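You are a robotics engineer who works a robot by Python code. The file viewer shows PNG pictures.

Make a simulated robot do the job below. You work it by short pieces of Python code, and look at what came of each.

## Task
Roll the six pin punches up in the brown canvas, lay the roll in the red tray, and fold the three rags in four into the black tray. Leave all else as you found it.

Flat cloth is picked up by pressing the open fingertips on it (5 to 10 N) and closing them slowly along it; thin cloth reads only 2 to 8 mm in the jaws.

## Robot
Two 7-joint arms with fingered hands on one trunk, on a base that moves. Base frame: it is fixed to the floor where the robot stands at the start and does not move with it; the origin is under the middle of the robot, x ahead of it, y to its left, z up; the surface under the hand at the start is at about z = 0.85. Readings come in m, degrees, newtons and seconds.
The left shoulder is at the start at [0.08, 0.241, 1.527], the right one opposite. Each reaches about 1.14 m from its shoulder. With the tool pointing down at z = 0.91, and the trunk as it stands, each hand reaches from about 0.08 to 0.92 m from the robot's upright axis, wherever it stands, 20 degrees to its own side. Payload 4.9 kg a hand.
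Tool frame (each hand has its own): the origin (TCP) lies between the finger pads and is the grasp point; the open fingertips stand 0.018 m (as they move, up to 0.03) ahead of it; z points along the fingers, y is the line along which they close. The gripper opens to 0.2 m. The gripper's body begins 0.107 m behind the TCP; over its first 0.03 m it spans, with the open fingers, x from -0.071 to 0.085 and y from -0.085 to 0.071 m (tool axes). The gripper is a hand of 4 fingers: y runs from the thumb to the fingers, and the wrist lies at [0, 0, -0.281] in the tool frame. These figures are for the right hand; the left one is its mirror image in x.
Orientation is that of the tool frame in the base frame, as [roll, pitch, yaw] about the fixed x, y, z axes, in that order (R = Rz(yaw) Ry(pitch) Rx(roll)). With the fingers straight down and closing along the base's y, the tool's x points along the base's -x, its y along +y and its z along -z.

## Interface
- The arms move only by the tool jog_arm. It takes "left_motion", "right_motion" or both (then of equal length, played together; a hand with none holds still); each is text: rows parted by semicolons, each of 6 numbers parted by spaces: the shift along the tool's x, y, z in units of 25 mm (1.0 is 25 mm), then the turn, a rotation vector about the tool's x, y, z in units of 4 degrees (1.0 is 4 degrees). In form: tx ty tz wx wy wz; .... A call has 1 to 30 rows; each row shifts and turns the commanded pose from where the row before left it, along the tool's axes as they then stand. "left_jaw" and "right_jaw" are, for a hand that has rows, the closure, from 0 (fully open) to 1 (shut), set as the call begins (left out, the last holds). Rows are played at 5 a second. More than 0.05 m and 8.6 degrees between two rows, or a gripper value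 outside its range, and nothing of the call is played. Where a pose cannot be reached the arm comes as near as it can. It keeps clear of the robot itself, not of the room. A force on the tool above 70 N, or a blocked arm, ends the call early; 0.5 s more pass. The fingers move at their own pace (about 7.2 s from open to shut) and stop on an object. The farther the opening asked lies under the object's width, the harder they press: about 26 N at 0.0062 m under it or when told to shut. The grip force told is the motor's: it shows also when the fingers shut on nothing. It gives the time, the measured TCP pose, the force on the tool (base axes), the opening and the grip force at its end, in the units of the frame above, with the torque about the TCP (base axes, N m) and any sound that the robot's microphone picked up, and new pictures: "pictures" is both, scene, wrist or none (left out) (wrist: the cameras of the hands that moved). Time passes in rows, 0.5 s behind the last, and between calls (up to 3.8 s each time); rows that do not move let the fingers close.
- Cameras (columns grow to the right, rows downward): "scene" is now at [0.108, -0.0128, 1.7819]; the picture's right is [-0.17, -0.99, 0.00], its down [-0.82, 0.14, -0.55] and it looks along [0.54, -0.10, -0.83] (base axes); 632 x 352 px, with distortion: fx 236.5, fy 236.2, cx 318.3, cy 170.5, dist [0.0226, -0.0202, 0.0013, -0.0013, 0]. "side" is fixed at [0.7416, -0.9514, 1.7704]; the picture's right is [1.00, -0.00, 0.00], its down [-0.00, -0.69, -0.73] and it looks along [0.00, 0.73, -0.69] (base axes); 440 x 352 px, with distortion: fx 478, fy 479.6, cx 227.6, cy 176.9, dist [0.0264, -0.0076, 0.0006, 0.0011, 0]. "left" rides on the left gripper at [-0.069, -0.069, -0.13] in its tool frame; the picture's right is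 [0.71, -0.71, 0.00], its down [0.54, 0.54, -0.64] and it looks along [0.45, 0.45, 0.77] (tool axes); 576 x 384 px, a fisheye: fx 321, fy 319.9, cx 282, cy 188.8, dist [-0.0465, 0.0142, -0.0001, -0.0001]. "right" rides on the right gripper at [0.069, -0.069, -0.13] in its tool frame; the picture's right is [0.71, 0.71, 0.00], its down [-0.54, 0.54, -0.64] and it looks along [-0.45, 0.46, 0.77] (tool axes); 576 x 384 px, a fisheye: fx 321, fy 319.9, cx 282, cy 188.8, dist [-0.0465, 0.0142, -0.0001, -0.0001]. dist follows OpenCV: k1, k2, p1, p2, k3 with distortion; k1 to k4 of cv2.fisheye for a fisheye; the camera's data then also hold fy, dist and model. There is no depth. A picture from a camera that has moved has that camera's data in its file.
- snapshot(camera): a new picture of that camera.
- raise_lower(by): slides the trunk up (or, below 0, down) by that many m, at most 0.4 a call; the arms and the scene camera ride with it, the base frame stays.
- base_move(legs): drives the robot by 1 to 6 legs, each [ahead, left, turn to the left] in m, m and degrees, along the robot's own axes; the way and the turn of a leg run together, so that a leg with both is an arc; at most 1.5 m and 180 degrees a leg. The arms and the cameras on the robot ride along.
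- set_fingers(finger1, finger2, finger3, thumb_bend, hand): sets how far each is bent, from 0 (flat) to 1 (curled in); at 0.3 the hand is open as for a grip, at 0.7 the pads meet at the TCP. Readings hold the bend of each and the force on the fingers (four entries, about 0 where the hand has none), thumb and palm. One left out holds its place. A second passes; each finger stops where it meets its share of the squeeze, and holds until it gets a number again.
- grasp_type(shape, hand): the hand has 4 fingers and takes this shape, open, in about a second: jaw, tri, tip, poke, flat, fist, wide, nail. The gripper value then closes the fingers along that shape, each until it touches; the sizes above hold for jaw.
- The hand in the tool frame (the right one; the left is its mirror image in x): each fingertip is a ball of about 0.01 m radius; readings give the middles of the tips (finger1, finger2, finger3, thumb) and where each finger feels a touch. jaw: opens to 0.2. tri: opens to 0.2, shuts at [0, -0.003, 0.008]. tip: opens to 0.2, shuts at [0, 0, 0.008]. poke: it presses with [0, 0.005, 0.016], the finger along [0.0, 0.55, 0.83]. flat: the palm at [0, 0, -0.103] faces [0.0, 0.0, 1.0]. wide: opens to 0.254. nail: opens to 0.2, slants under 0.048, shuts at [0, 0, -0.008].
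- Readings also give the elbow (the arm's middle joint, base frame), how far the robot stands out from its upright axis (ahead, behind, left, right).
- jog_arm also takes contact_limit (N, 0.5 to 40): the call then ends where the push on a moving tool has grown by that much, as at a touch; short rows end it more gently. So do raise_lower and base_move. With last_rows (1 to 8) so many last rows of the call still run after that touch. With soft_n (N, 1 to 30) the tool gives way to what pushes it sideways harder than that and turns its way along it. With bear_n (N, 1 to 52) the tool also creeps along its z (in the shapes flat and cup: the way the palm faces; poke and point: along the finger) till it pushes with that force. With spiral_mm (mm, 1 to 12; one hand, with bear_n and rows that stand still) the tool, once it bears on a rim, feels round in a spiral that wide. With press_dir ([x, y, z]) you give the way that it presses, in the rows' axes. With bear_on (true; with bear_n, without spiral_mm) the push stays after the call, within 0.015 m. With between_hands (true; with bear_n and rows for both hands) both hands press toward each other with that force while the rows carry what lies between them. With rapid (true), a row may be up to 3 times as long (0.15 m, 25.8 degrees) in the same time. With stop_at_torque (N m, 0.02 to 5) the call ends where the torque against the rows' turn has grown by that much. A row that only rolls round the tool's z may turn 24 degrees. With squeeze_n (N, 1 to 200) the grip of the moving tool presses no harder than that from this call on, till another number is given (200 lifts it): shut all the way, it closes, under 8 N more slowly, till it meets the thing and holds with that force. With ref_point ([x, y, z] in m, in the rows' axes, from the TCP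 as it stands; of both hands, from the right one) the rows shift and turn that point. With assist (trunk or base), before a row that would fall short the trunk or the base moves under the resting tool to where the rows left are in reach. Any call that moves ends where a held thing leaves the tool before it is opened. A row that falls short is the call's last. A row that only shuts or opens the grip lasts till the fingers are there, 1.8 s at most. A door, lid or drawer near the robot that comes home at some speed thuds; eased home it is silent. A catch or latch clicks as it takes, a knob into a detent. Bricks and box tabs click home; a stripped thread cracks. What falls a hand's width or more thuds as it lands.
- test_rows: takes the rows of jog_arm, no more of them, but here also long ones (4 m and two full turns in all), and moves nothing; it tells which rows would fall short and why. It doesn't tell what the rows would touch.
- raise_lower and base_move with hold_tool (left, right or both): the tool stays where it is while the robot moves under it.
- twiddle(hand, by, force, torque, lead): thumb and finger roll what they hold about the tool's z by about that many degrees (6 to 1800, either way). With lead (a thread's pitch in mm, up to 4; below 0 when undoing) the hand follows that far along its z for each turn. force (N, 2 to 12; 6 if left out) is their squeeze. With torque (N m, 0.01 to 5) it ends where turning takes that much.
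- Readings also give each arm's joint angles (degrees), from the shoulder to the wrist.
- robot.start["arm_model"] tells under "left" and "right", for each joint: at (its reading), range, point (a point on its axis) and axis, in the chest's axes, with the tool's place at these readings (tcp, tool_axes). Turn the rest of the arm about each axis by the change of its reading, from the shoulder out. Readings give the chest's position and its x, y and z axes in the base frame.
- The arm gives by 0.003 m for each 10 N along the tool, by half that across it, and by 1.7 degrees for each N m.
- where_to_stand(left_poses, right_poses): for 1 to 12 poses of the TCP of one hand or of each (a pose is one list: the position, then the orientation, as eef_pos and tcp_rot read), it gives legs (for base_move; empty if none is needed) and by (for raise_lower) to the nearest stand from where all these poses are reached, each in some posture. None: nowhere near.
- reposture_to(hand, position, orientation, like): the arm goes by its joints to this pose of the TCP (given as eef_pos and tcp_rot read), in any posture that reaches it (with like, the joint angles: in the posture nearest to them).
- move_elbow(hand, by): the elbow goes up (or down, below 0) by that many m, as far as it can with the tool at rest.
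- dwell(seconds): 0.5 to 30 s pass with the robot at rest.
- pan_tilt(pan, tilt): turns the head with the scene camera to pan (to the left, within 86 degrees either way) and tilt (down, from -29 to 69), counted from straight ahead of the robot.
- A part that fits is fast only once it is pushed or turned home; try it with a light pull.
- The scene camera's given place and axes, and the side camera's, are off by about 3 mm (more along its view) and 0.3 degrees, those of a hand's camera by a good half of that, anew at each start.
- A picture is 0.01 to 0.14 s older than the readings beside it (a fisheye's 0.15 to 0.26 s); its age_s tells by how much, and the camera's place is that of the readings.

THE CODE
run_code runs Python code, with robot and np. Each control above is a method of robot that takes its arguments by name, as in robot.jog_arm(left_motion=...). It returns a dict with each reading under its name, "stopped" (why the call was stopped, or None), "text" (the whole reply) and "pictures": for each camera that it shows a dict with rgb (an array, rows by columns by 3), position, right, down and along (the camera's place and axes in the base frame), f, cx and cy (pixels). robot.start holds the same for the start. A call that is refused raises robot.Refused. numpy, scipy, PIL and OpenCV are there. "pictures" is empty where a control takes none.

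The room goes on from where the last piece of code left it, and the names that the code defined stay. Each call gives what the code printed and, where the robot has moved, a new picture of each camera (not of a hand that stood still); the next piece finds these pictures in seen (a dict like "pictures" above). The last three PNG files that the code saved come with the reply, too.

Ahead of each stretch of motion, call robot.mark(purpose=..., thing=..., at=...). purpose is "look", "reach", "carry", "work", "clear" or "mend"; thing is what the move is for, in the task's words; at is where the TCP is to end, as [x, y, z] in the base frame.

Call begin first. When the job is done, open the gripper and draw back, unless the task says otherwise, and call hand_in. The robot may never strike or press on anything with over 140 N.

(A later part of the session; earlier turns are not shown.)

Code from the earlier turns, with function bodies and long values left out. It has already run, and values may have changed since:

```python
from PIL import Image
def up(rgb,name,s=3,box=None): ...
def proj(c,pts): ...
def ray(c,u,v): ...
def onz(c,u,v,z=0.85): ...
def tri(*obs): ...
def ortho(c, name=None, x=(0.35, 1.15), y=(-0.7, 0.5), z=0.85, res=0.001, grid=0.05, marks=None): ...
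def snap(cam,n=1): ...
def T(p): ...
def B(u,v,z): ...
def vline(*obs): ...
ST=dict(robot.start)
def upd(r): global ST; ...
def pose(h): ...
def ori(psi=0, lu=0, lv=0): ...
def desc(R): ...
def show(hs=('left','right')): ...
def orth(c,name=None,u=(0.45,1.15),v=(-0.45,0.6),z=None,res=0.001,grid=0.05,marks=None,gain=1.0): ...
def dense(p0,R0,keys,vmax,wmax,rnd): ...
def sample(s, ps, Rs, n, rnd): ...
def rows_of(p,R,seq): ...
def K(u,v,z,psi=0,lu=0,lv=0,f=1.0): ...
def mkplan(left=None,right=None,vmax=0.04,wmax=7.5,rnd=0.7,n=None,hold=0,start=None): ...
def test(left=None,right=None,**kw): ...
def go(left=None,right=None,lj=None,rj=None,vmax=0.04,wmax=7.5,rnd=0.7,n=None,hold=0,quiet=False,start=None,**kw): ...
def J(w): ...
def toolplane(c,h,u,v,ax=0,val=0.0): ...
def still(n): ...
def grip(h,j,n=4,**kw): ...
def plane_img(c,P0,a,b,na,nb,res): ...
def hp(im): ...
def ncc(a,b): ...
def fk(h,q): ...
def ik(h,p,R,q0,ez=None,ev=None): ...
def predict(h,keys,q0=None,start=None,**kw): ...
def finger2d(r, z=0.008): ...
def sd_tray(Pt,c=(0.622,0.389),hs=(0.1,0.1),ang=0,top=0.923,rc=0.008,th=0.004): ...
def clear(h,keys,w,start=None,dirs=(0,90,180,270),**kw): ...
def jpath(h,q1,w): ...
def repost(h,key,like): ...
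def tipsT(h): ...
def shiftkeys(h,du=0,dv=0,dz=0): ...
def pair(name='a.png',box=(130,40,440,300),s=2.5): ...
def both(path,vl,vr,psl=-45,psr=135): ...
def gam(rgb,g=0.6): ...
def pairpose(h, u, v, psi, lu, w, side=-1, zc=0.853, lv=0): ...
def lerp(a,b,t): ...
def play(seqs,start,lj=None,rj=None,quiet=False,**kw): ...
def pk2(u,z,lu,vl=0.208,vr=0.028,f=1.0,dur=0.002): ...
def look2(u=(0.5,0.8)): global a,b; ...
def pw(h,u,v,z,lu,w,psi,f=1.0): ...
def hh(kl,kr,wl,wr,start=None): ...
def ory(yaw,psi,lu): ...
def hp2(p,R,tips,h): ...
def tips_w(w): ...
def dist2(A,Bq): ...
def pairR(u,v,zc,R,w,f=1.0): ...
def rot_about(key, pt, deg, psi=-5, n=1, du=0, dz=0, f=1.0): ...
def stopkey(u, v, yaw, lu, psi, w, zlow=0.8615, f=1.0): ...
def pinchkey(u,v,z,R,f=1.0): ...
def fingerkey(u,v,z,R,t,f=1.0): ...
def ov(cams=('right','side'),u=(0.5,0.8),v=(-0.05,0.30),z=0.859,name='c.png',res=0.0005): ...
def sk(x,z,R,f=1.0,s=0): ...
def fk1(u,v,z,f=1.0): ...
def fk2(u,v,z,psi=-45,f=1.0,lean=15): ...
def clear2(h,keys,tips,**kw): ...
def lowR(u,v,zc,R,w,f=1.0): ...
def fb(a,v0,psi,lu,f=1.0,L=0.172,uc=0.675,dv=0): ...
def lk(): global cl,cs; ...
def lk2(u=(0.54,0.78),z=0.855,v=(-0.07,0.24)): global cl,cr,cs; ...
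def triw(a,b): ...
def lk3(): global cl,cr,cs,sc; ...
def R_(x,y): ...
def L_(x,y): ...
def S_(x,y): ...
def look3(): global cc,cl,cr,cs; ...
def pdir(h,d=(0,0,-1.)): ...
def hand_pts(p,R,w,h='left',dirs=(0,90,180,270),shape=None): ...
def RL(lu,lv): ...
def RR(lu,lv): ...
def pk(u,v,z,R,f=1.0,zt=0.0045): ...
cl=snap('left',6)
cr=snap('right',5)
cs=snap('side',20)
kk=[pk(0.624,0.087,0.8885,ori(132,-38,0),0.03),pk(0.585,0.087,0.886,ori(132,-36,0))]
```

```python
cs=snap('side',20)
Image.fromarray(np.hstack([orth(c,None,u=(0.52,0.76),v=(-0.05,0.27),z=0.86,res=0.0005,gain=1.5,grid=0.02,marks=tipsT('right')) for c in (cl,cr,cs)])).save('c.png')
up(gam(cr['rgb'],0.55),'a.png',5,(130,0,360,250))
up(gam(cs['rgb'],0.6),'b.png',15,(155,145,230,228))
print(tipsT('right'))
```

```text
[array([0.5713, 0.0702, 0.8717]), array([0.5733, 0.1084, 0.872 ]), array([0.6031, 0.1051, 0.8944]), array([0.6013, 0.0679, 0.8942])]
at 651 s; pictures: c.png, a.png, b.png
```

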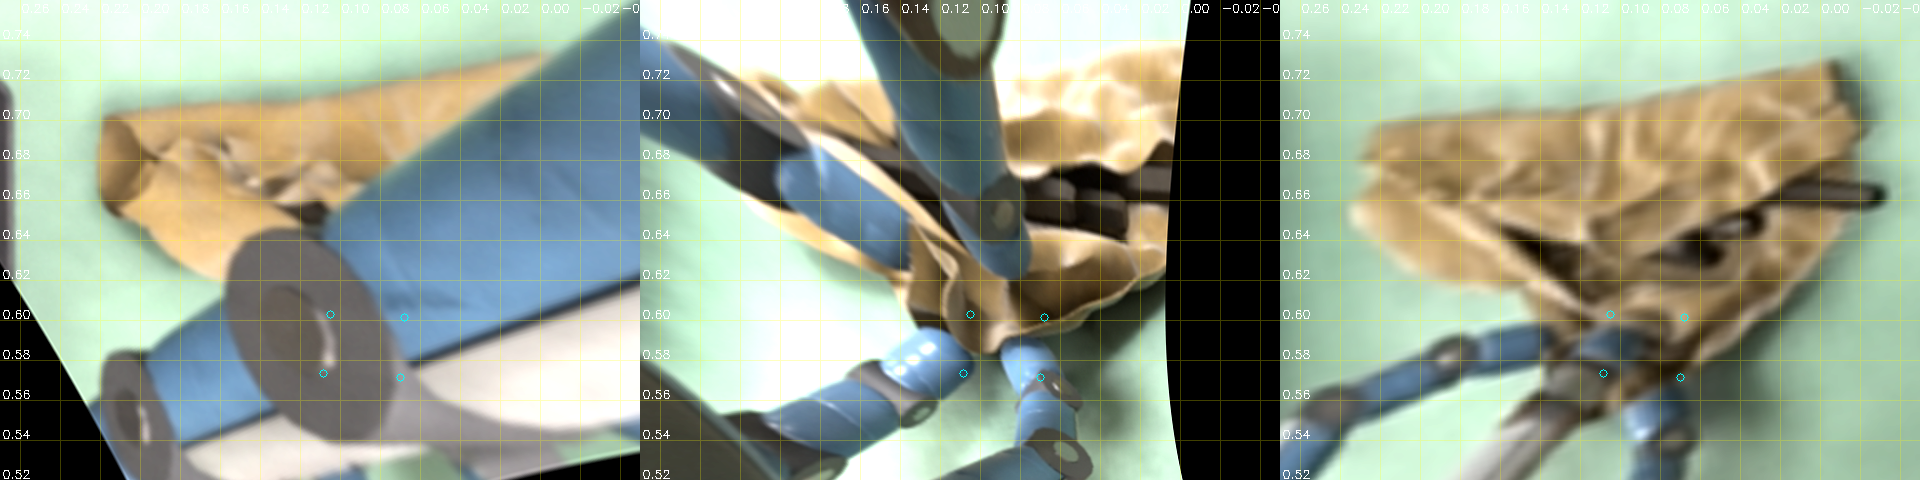

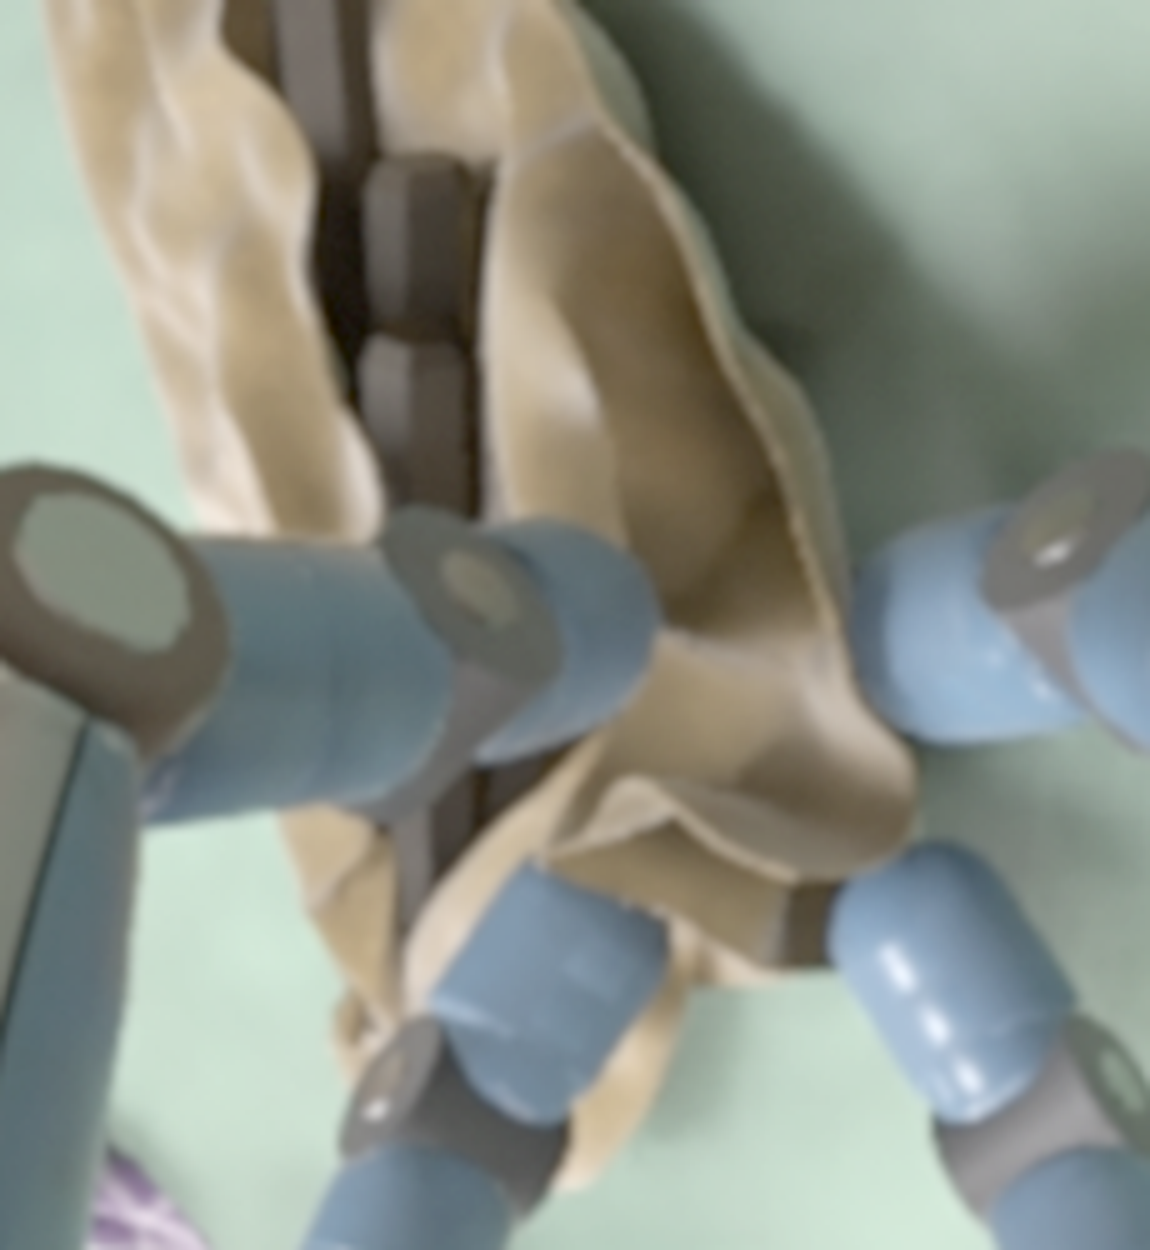

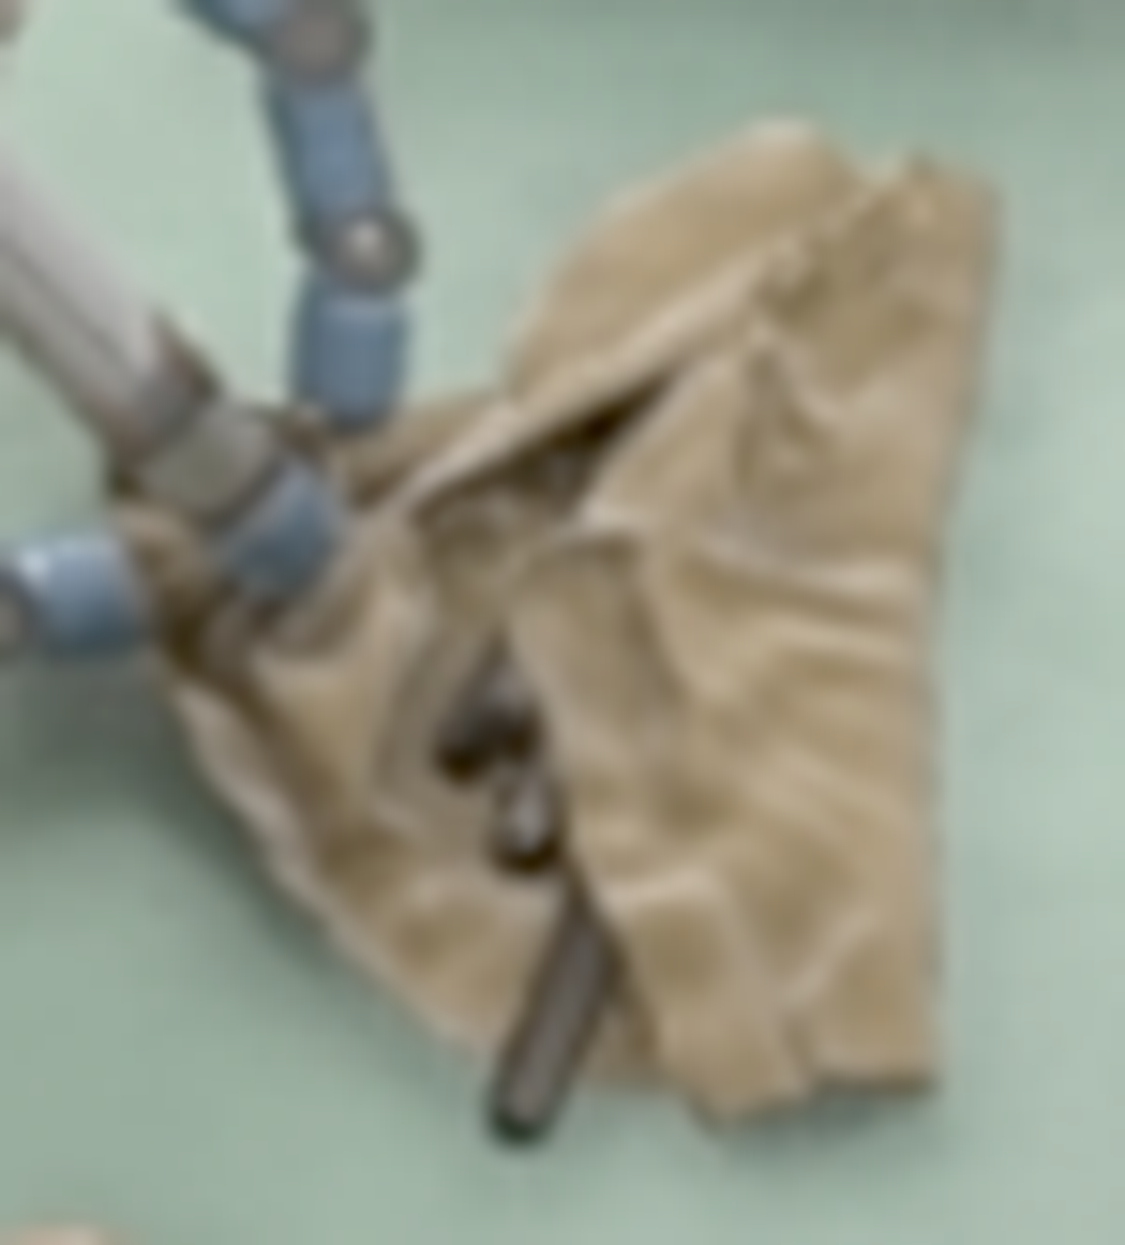

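```python
p,R=pose('right')
r=go(right=[(p+B(0.005,0.005,0),R,1.0)],rj=1.0,n=5,hold=2)
kk=[pk(0.565,0.06,0.885,ori(132,-34,0)),pk(0.548,0.035,0.88,ori(132,-30,0))]
clear('right',kk,0.0)
r=go(right=kk,vmax=0.01,wmax=3.5,hold=1)
print(ST['right_fingertips'])
lk3()
```

```text
t 654.0 stopped None
right uvz [0.5872 0.0926 0.8903] psi,lu,lv [ 1.318e+02 -3.620e+01 -1.000e-01] F [-1.0, -0.5, -2.4] w 0.0 grip 25.8 ff [0.1, 0.0, 0.0, 0.0, 0.0, 0.0] 
    elbow [ 0.6594 -0.1383  1.368 ] q [-9.7, 72.3, -130.7, 99.6, 39.6, -86.5, 18.6]
    err right [-0.0005 -0.0002  0.0008] 0.0 rows 7
    ["right joints allow a turn about the tool's z of: [220.0, -200.0]", 'stops so far: 1']
right clearance mm black,red,table,lfence,bfence [149.4 291.4  11.8 419.8 527.6] at rows [0 0 3 0 0]
t 656.6 stopped None
right uvz [0.546  0.0346 0.8839] psi,lu,lv [132.2 -30.1   0.2] F [-0.7, 1.6, -0.2] w 0.0 grip 25.1 ff [0.1, 0.0, 0.0, 0.0, 0.1, 0.0] 
    elbow [ 0.6758 -0.1729  1.362 ] q [-4.6, 71.8, -133.2, 108.8, 38.8, -85.8, 21.6]
    err right [ 0.0003 -0.0004  0.    ] 0.29 rows 10
    ["right joints allow a turn about the tool's z of: [220.0, -210.0]", 'stops so far: 1']
[[0.0088, 0.0037, 0.0121], [0.0, 0.0124, 0.0125], [-0.0123, 0.001, 0.0107], [0.0003, -0.0112, 0.011]]
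at 657 s; pictures: scene, right, side, a.png, b.png, c.png
```

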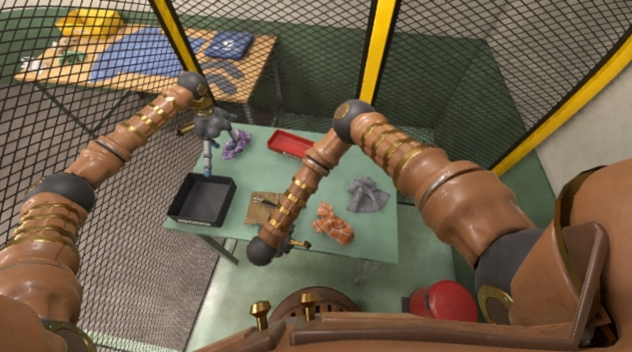

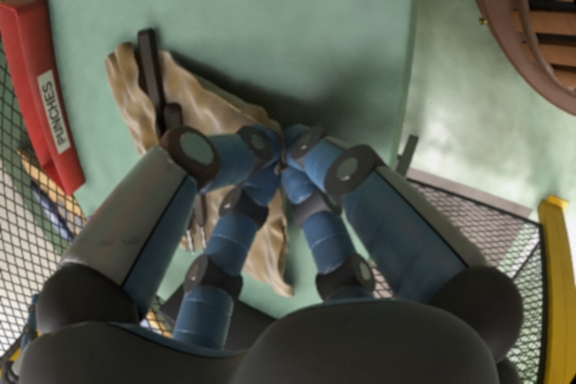

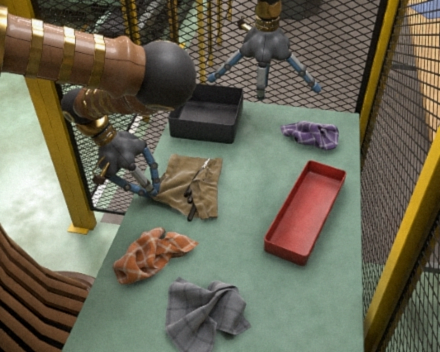

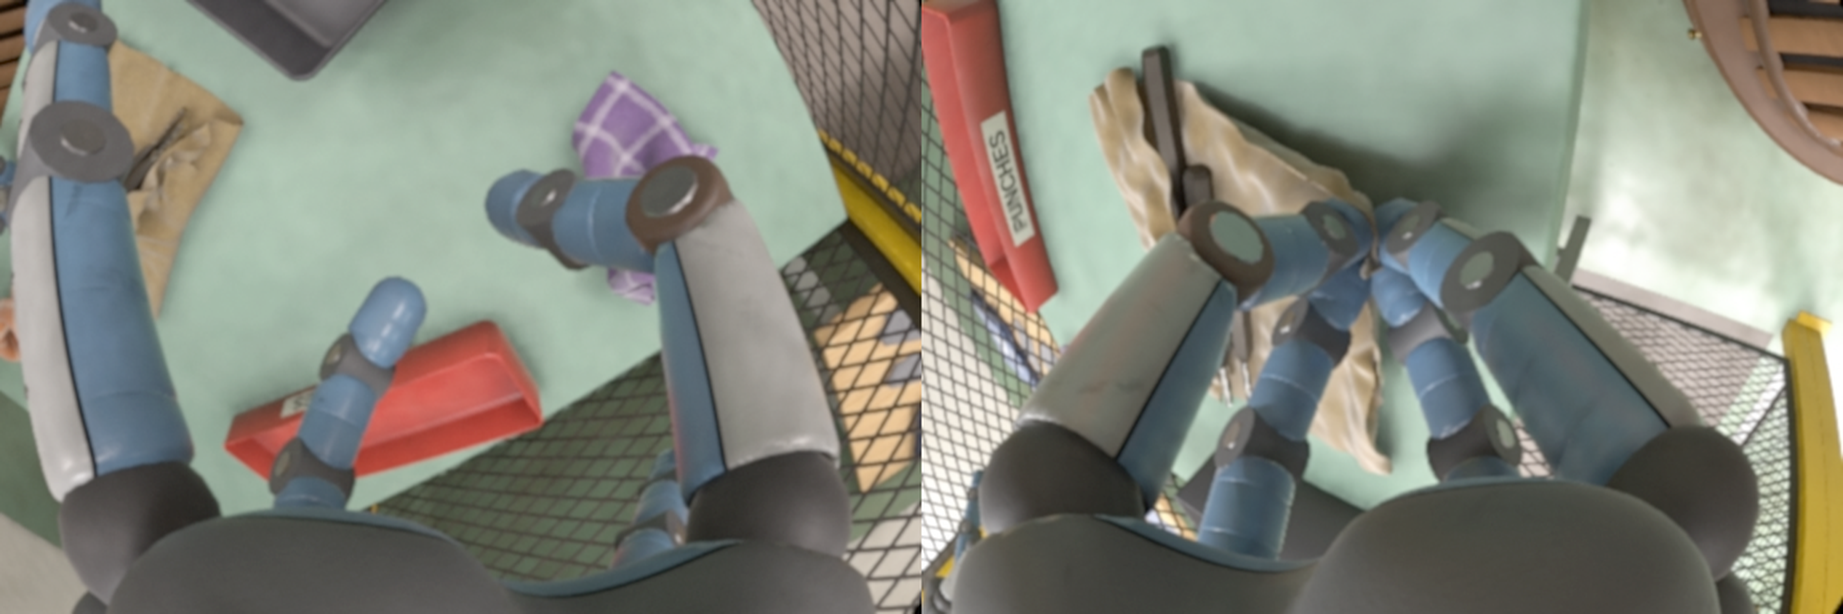

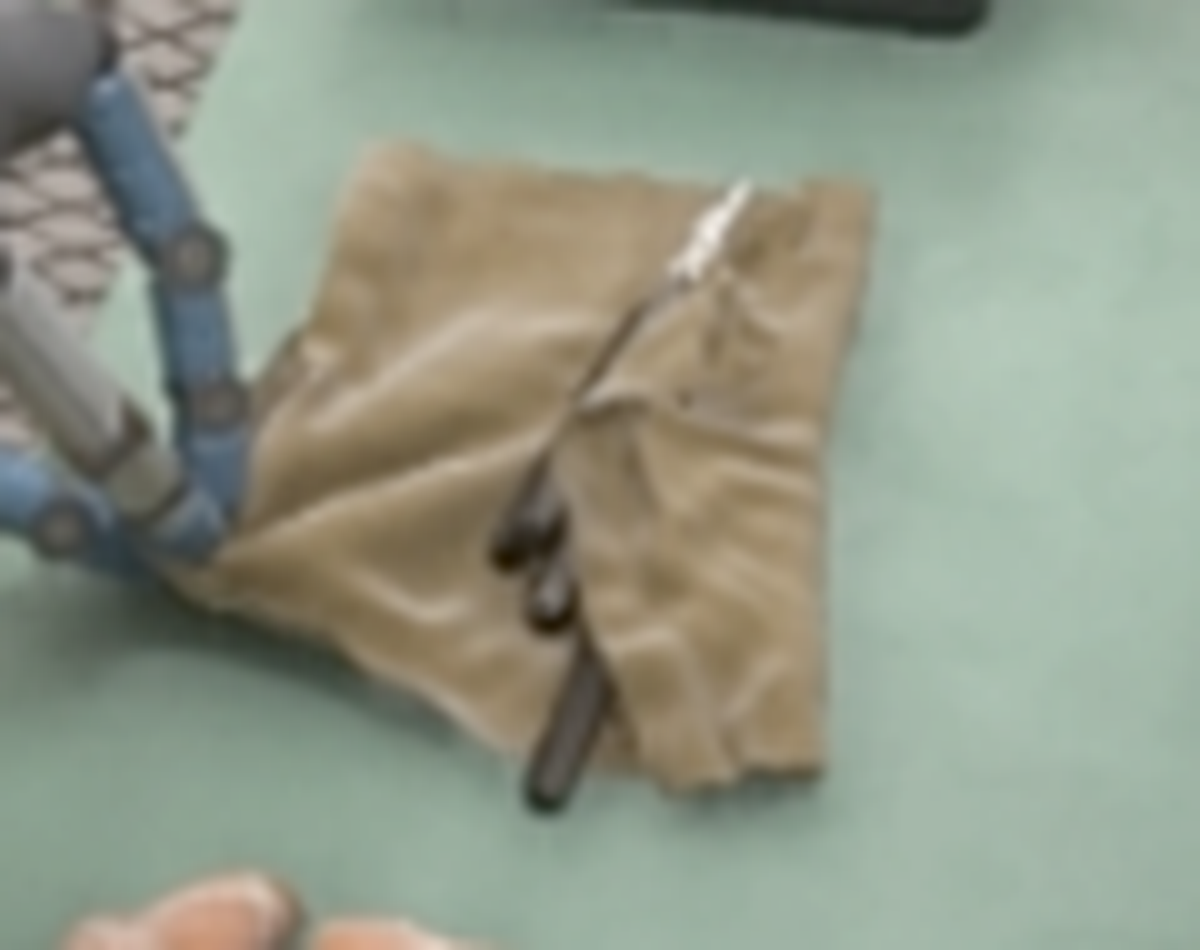

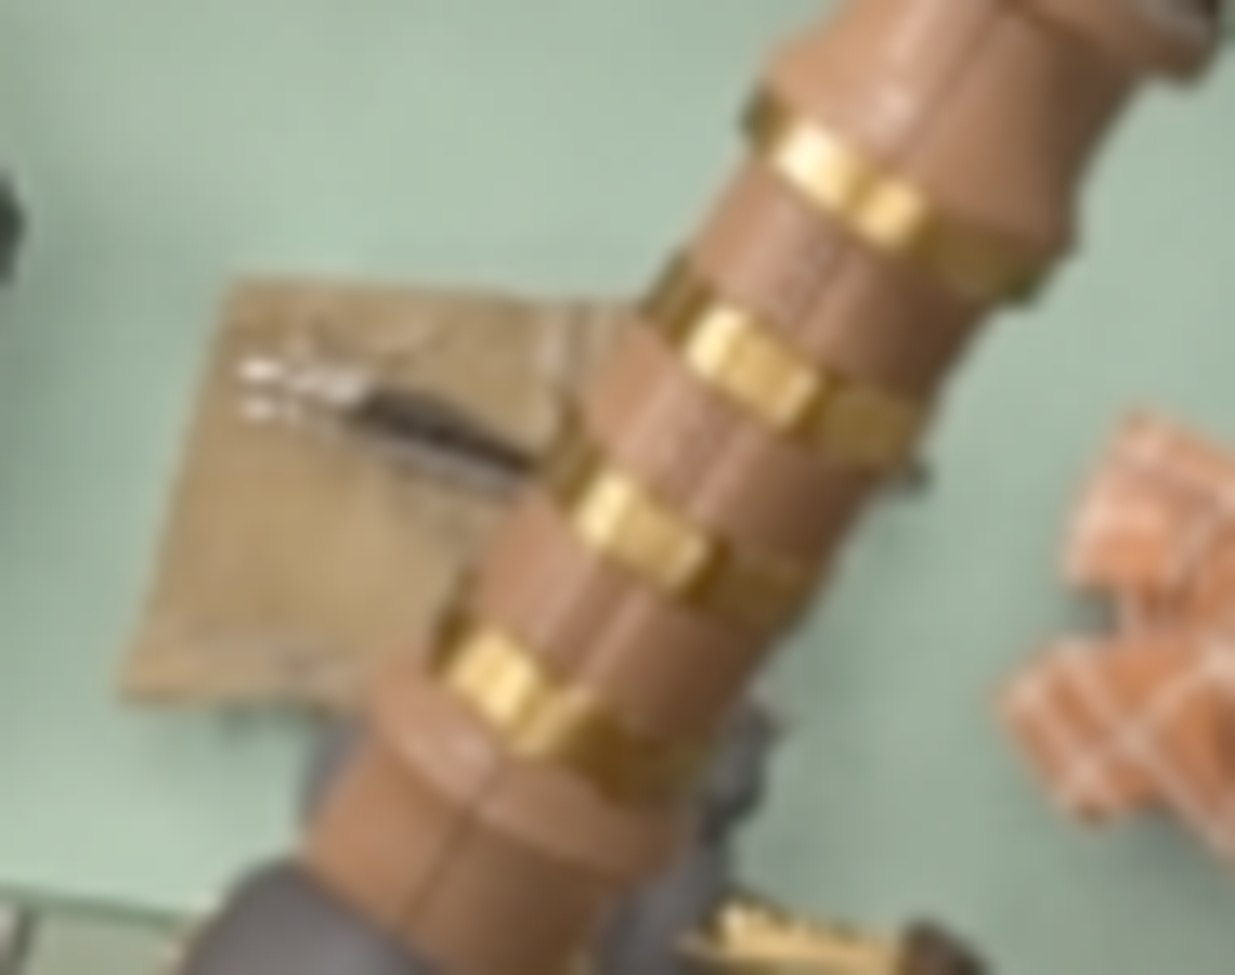

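```python
robot.mark(purpose='mend',thing='pin punch that pokes out',at=[float(x) for x in B(0.665,0.0,0.89)])
kk=[pk(0.549,0.026,0.877,ori(132,-26,0),0.5),pk(0.548,0.024,0.878,ori(132,-24,0),0.05),pk(0.55,0.02,0.92,ori(125,-18,-5)),pinchkey(0.65,0.0,0.975,ori(90,0,-28))]
clear('right',kk,0.04);predict('right',kk)
r=go(right=kk,rj=J(0.045),vmax=0.025,wmax=7)
r=upd(robot.grasp_type(shape='tip',hand='right'))
print(tipsT('right'))
lk2(u=(0.50,0.76),v=(-0.07,0.25),z=0.858)
```

```text
right clearance mm black,red,table,lfence,bfence [197.7 187.1   2.9 468.7 398. ] at rows [ 0 16  2  0 16]
right pred elbow v range -0.5061 -0.1775 end [ 0.7093 -0.5061  1.407 ] q [  43.   77. -125.  119.   49.  -41.   21.] maxerr 0.0
t 661.3 stopped None
right uvz [ 0.6502 -0.0036  0.9811] psi,lu,lv [ 90.2   0.  -27.9] F [2.7, 0.6, -0.8] w 0.0455 grip 0.1 ff [0.0, 0.0, 0.0, 0.0, 0.0, 0.1] 
    elbow [ 0.7111 -0.507   1.407 ] q [42.3, 77.3, -125.1, 119.7, 48.1, -41.3, 22.1]
    err right [ 0.0002  0.0002 -0.001 ] 0.24 rows 18
    ["right joints allow a turn about the tool's z of: [210.0, -250.0]", 'stops so far: 1']
[array([ 0.5074, -0.0085,  0.9902]), array([0.6496, 0.0965, 1.0236]), array([ 0.7924, -0.0077,  0.9909]), array([ 0.651 , -0.0946,  0.923 ])]
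at 662 s; pictures: scene, right, side, a.png, c.png
```

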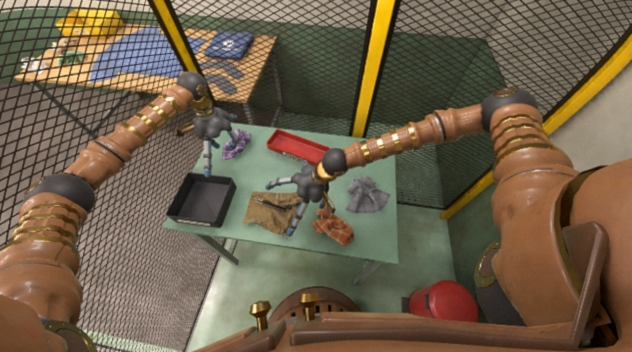

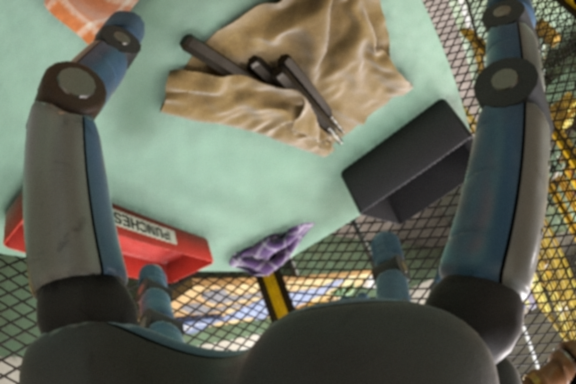

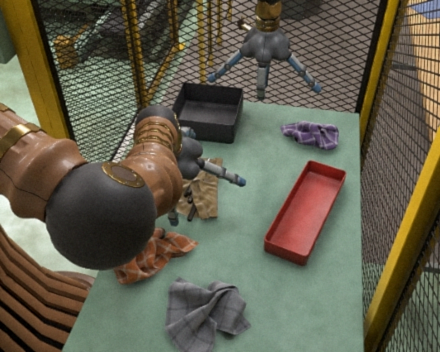

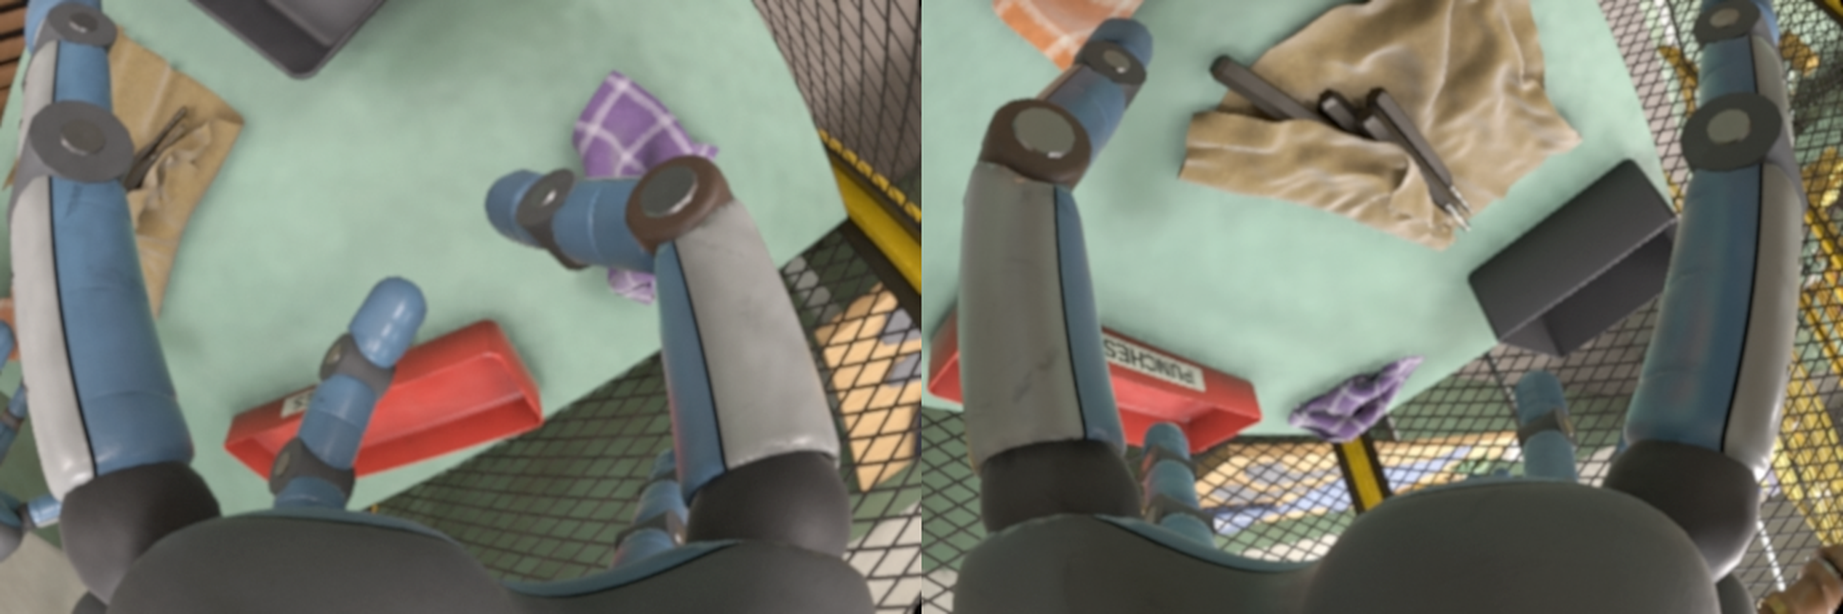

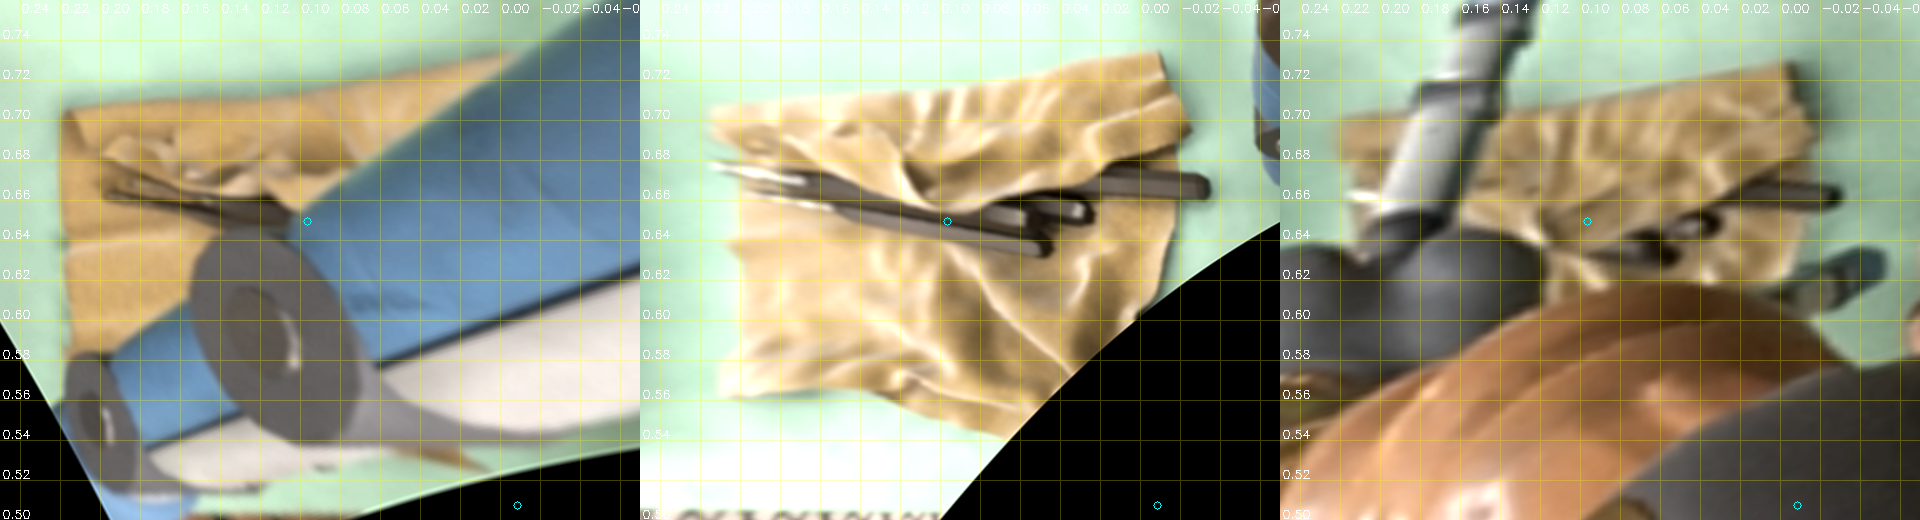

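```python
def thumbkey(u,v,z,R,w,f=1.0): return (B(u,v,z)-R.apply([0,-(w/2+0.01),0.008]),R,f)
Rp=ori(86,0,-26);wp=0.09
kk=[thumbkey(0.665,-0.06,0.91,Rp,wp),thumbkey(0.665,-0.052,0.875,Rp,wp)]
clear('right',kk,wp)
r=go(right=[(kk[0][0]+np.array([0,0,0.02]),Rp,1.0)],rj=J(wp),n=14,quiet=True)
r=go(right=kk[1:],n=7)
print(tipsT('right'))
lk2(u=(0.58,0.78),v=(-0.09,0.23),z=0.86)
```

```text
right clearance mm black,red,table,lfence,bfence [219.5  55.8  13.5 494.1 305. ] at rows [3 3 3 3 3]
t 667.4 stopped None
right uvz [ 0.6691 -0.0063  0.9062] psi,lu,lv [ 86.   -0.1 -25.7] F [1.6, 2.2, 0.4] w 0.0911 grip 0.0 ff [0.0, 0.0, 0.1, 0.1, 0.0, 0.0] 
    elbow [ 0.7018 -0.4894  1.365 ] q [40.5, 71.8, -127.9, 109.8, 48.0, -38.6, 21.1]
    err right [ 0.0003 -0.0001 -0.    ] 0.29 rows 7
    ["right joints allow a turn about the tool's z of: [210.0, -240.0]", 'stops so far: 1']
[array([ 0.5243, -0.0022,  0.9209]), array([0.6725, 0.0466, 0.9226]), array([ 0.8145, -0.0216,  0.9139]), array([ 0.6647, -0.0516,  0.8749])]
at 667 s; pictures: scene, right, side, a.png, c.png
```

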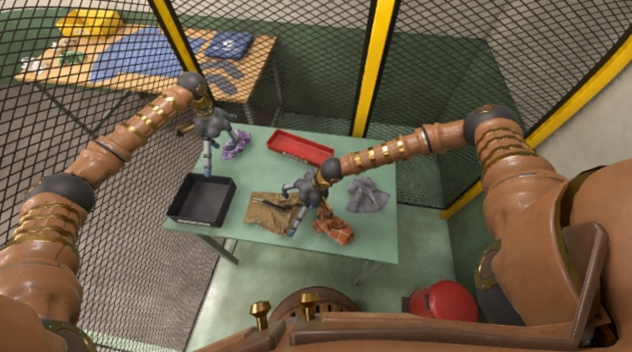

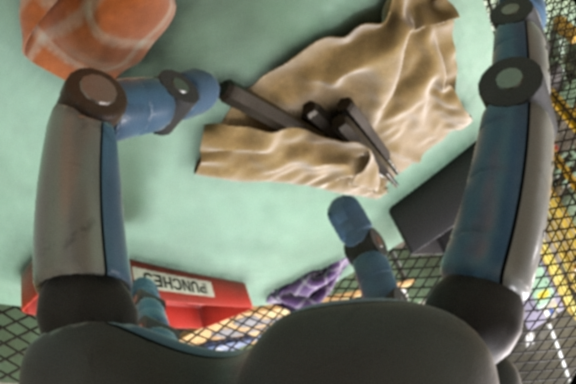

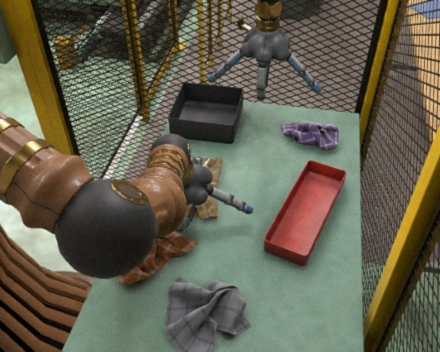

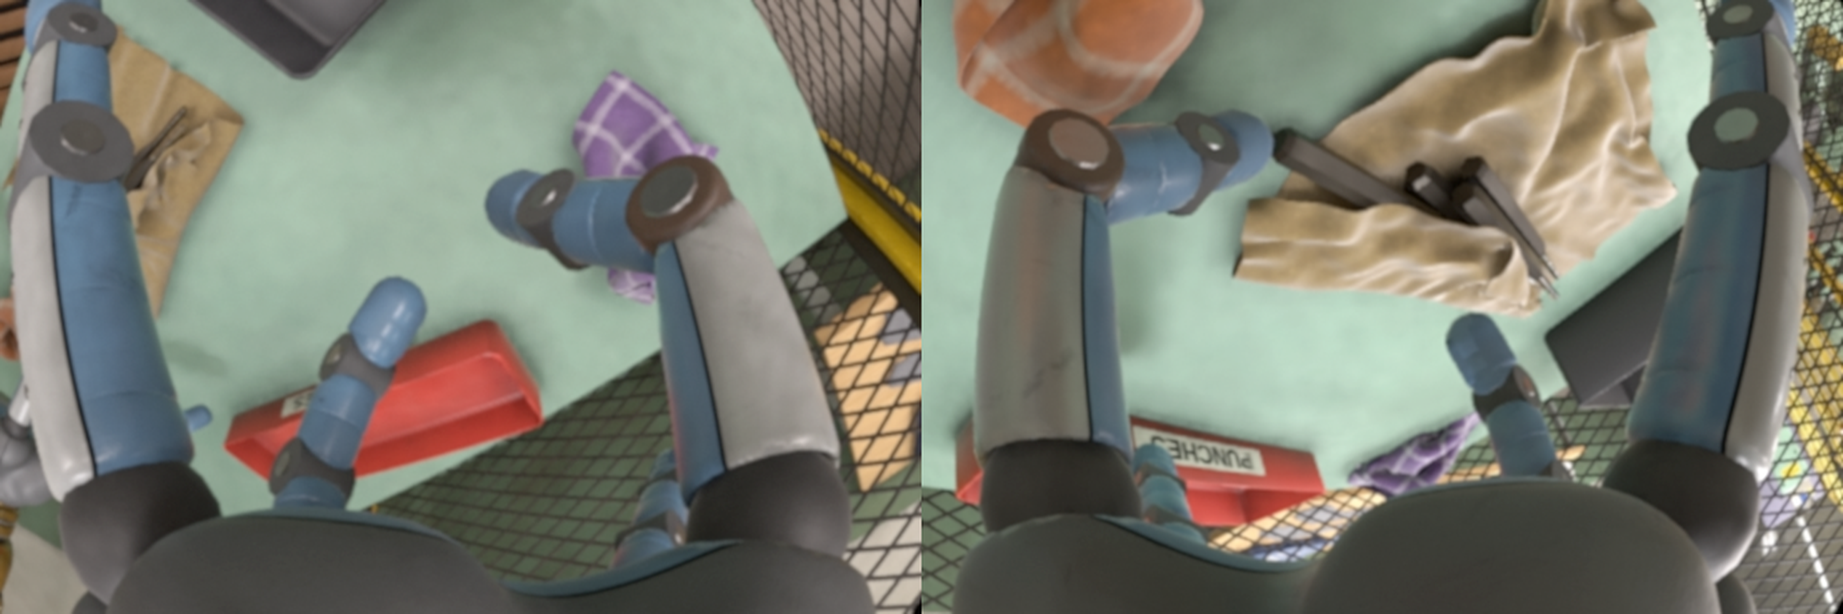

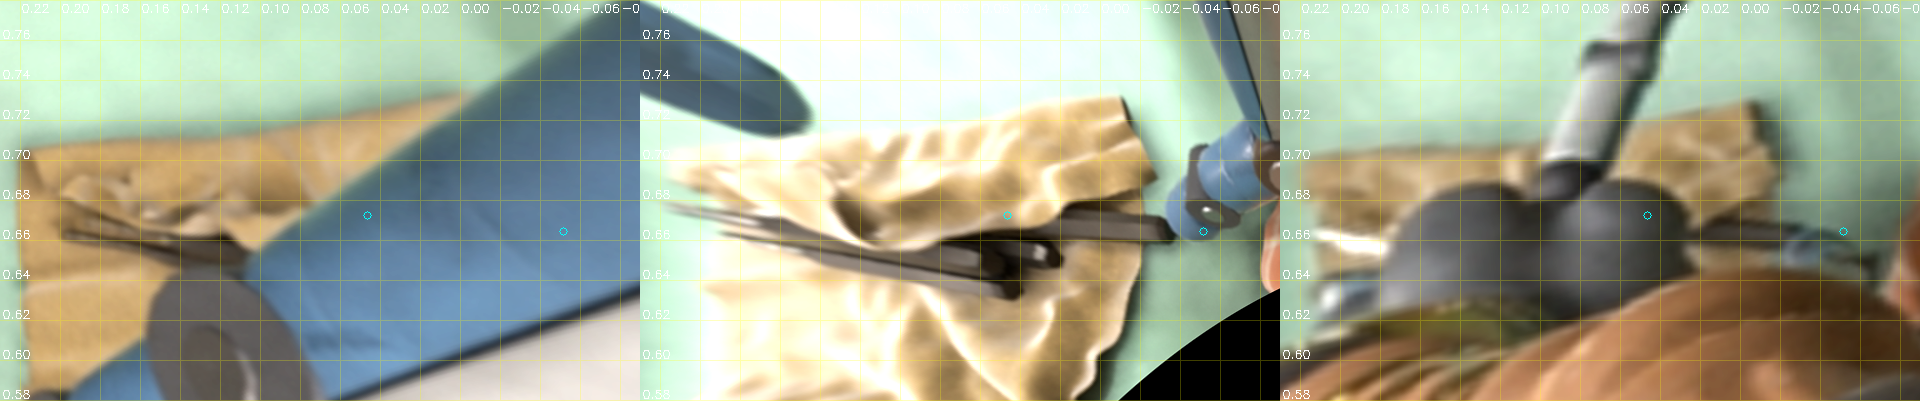

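```python
robot.mark(purpose='mend',thing='pin punch that pokes out',at=[float(x) for x in B(0.674,0.06,0.895)])
r=go(right=[thumbkey(0.6645,-0.051,0.8638,Rp,wp),thumbkey(0.6648,-0.046,0.8638,Rp,wp),thumbkey(0.667,-0.016,0.8642,Rp,wp)],vmax=0.005)
print(tipsT('right'),ST['right_touch'])
lk2(u=(0.58,0.78),v=(-0.09,0.23),z=0.86)
```

```text
t 669.9 stopped None
right uvz [0.6707 0.0298 0.896 ] psi,lu,lv [ 86.    0.  -26.3] F [2.1, 1.3, 0.4] w 0.0911 grip 0.0 ff [0.1, 0.1, 0.0, 0.0, 0.1, 0.0] 
    elbow [ 0.7059 -0.4561  1.3531] q [36.1, 69.8, -126.2, 105.5, 48.7, -38.3, 21.5]
    err right [-0.0002 -0.      0.0006] 0.26 rows 11
    ["right joints allow a turn about the tool's z of: [290.0, -240.0]", 'stops so far: 1']
[array([0.5259, 0.0338, 0.9112]), array([0.6741, 0.0825, 0.9128]), array([0.8161, 0.0143, 0.9031]), array([ 0.6661, -0.0152,  0.8643])] [None, None, [-0.0151, -0.0028, 0.0142], [0.0066, -0.0247, 0.0175]]
at 670 s; pictures: scene, right, side, a.png, c.png
```

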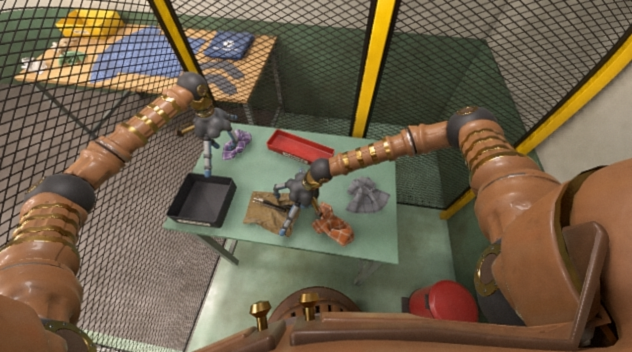

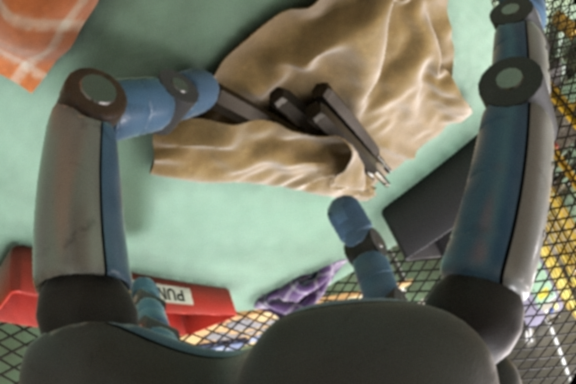

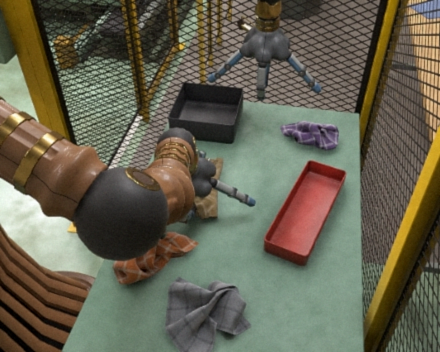

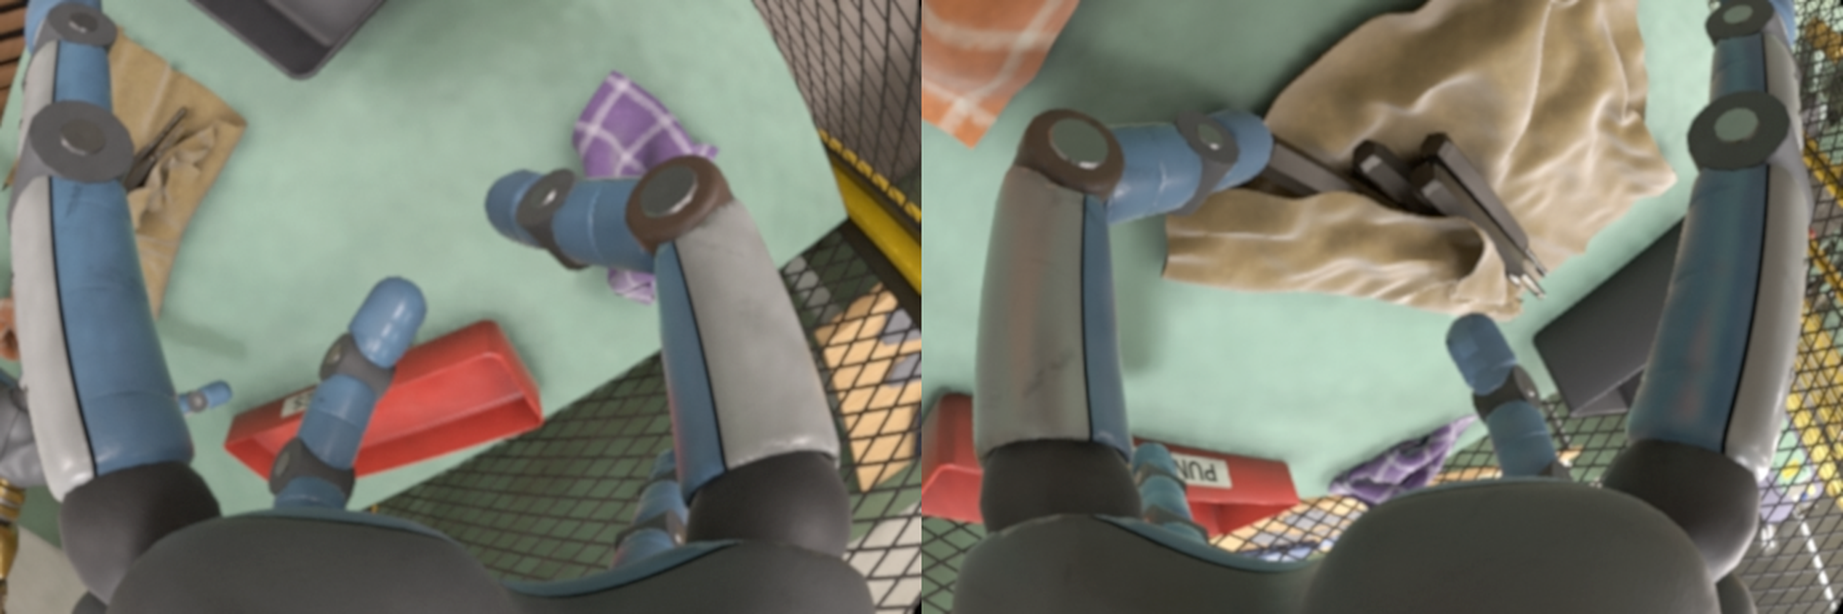

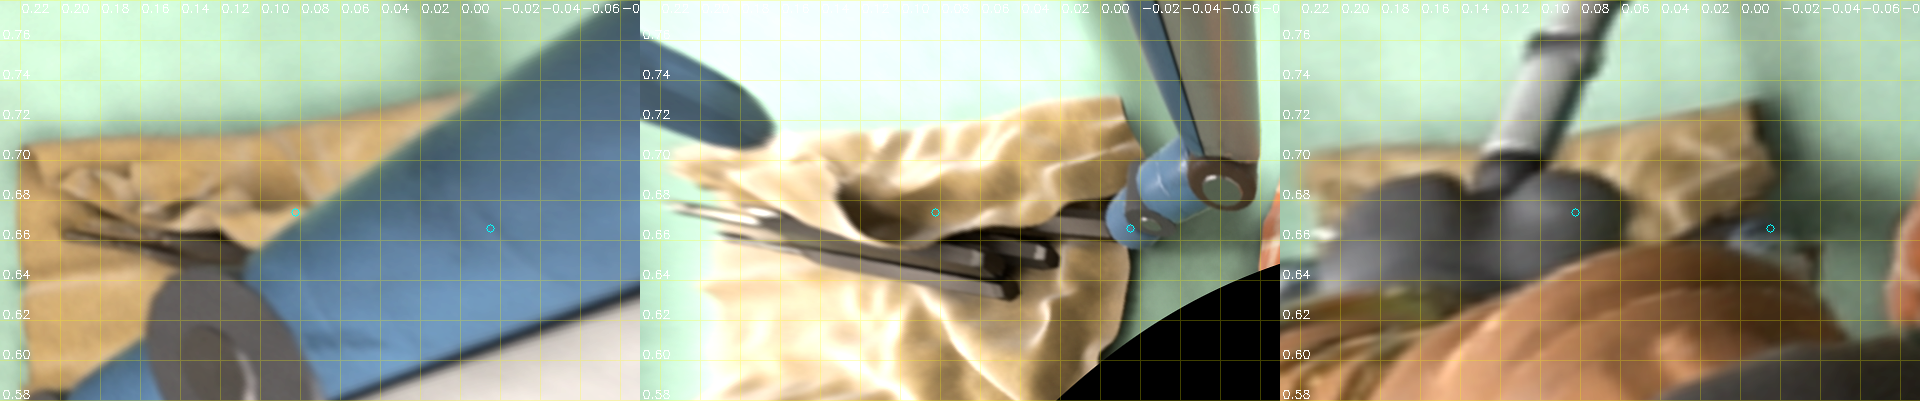

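```python
r=go(right=[thumbkey(0.6672,-0.012,0.8652,Rp,wp),thumbkey(0.6692,0.015,0.8652,Rp,wp)],vmax=0.005)
print(tipsT('right'))
lk2(u=(0.58,0.78),v=(-0.09,0.23),z=0.86)
```

```text
t 671.9 stopped None
right uvz [0.673  0.0613 0.8964] psi,lu,lv [ 86.    0.  -26.3] F [1.3, 1.6, 1.1] w 0.0911 grip 0.1 ff [0.0, 0.1, 0.0, 0.1, 0.2, 0.0] 
    elbow [ 0.709  -0.4281  1.348 ] q [32.3, 68.9, -123.9, 102.6, 50.2, -39.1, 21.5]
    err right [-0.0001  0.0005 -0.    ] 0.26 rows 8
    ["right joints allow a turn about the tool's z of: [210.0, -240.0]", 'stops so far: 1']
[array([0.5283, 0.0653, 0.9116]), array([0.6764, 0.114 , 0.9132]), array([0.8184, 0.0458, 0.9035]), array([0.6684, 0.0163, 0.8647])]
at 672 s; pictures: scene, right, side, a.png, c.png
```

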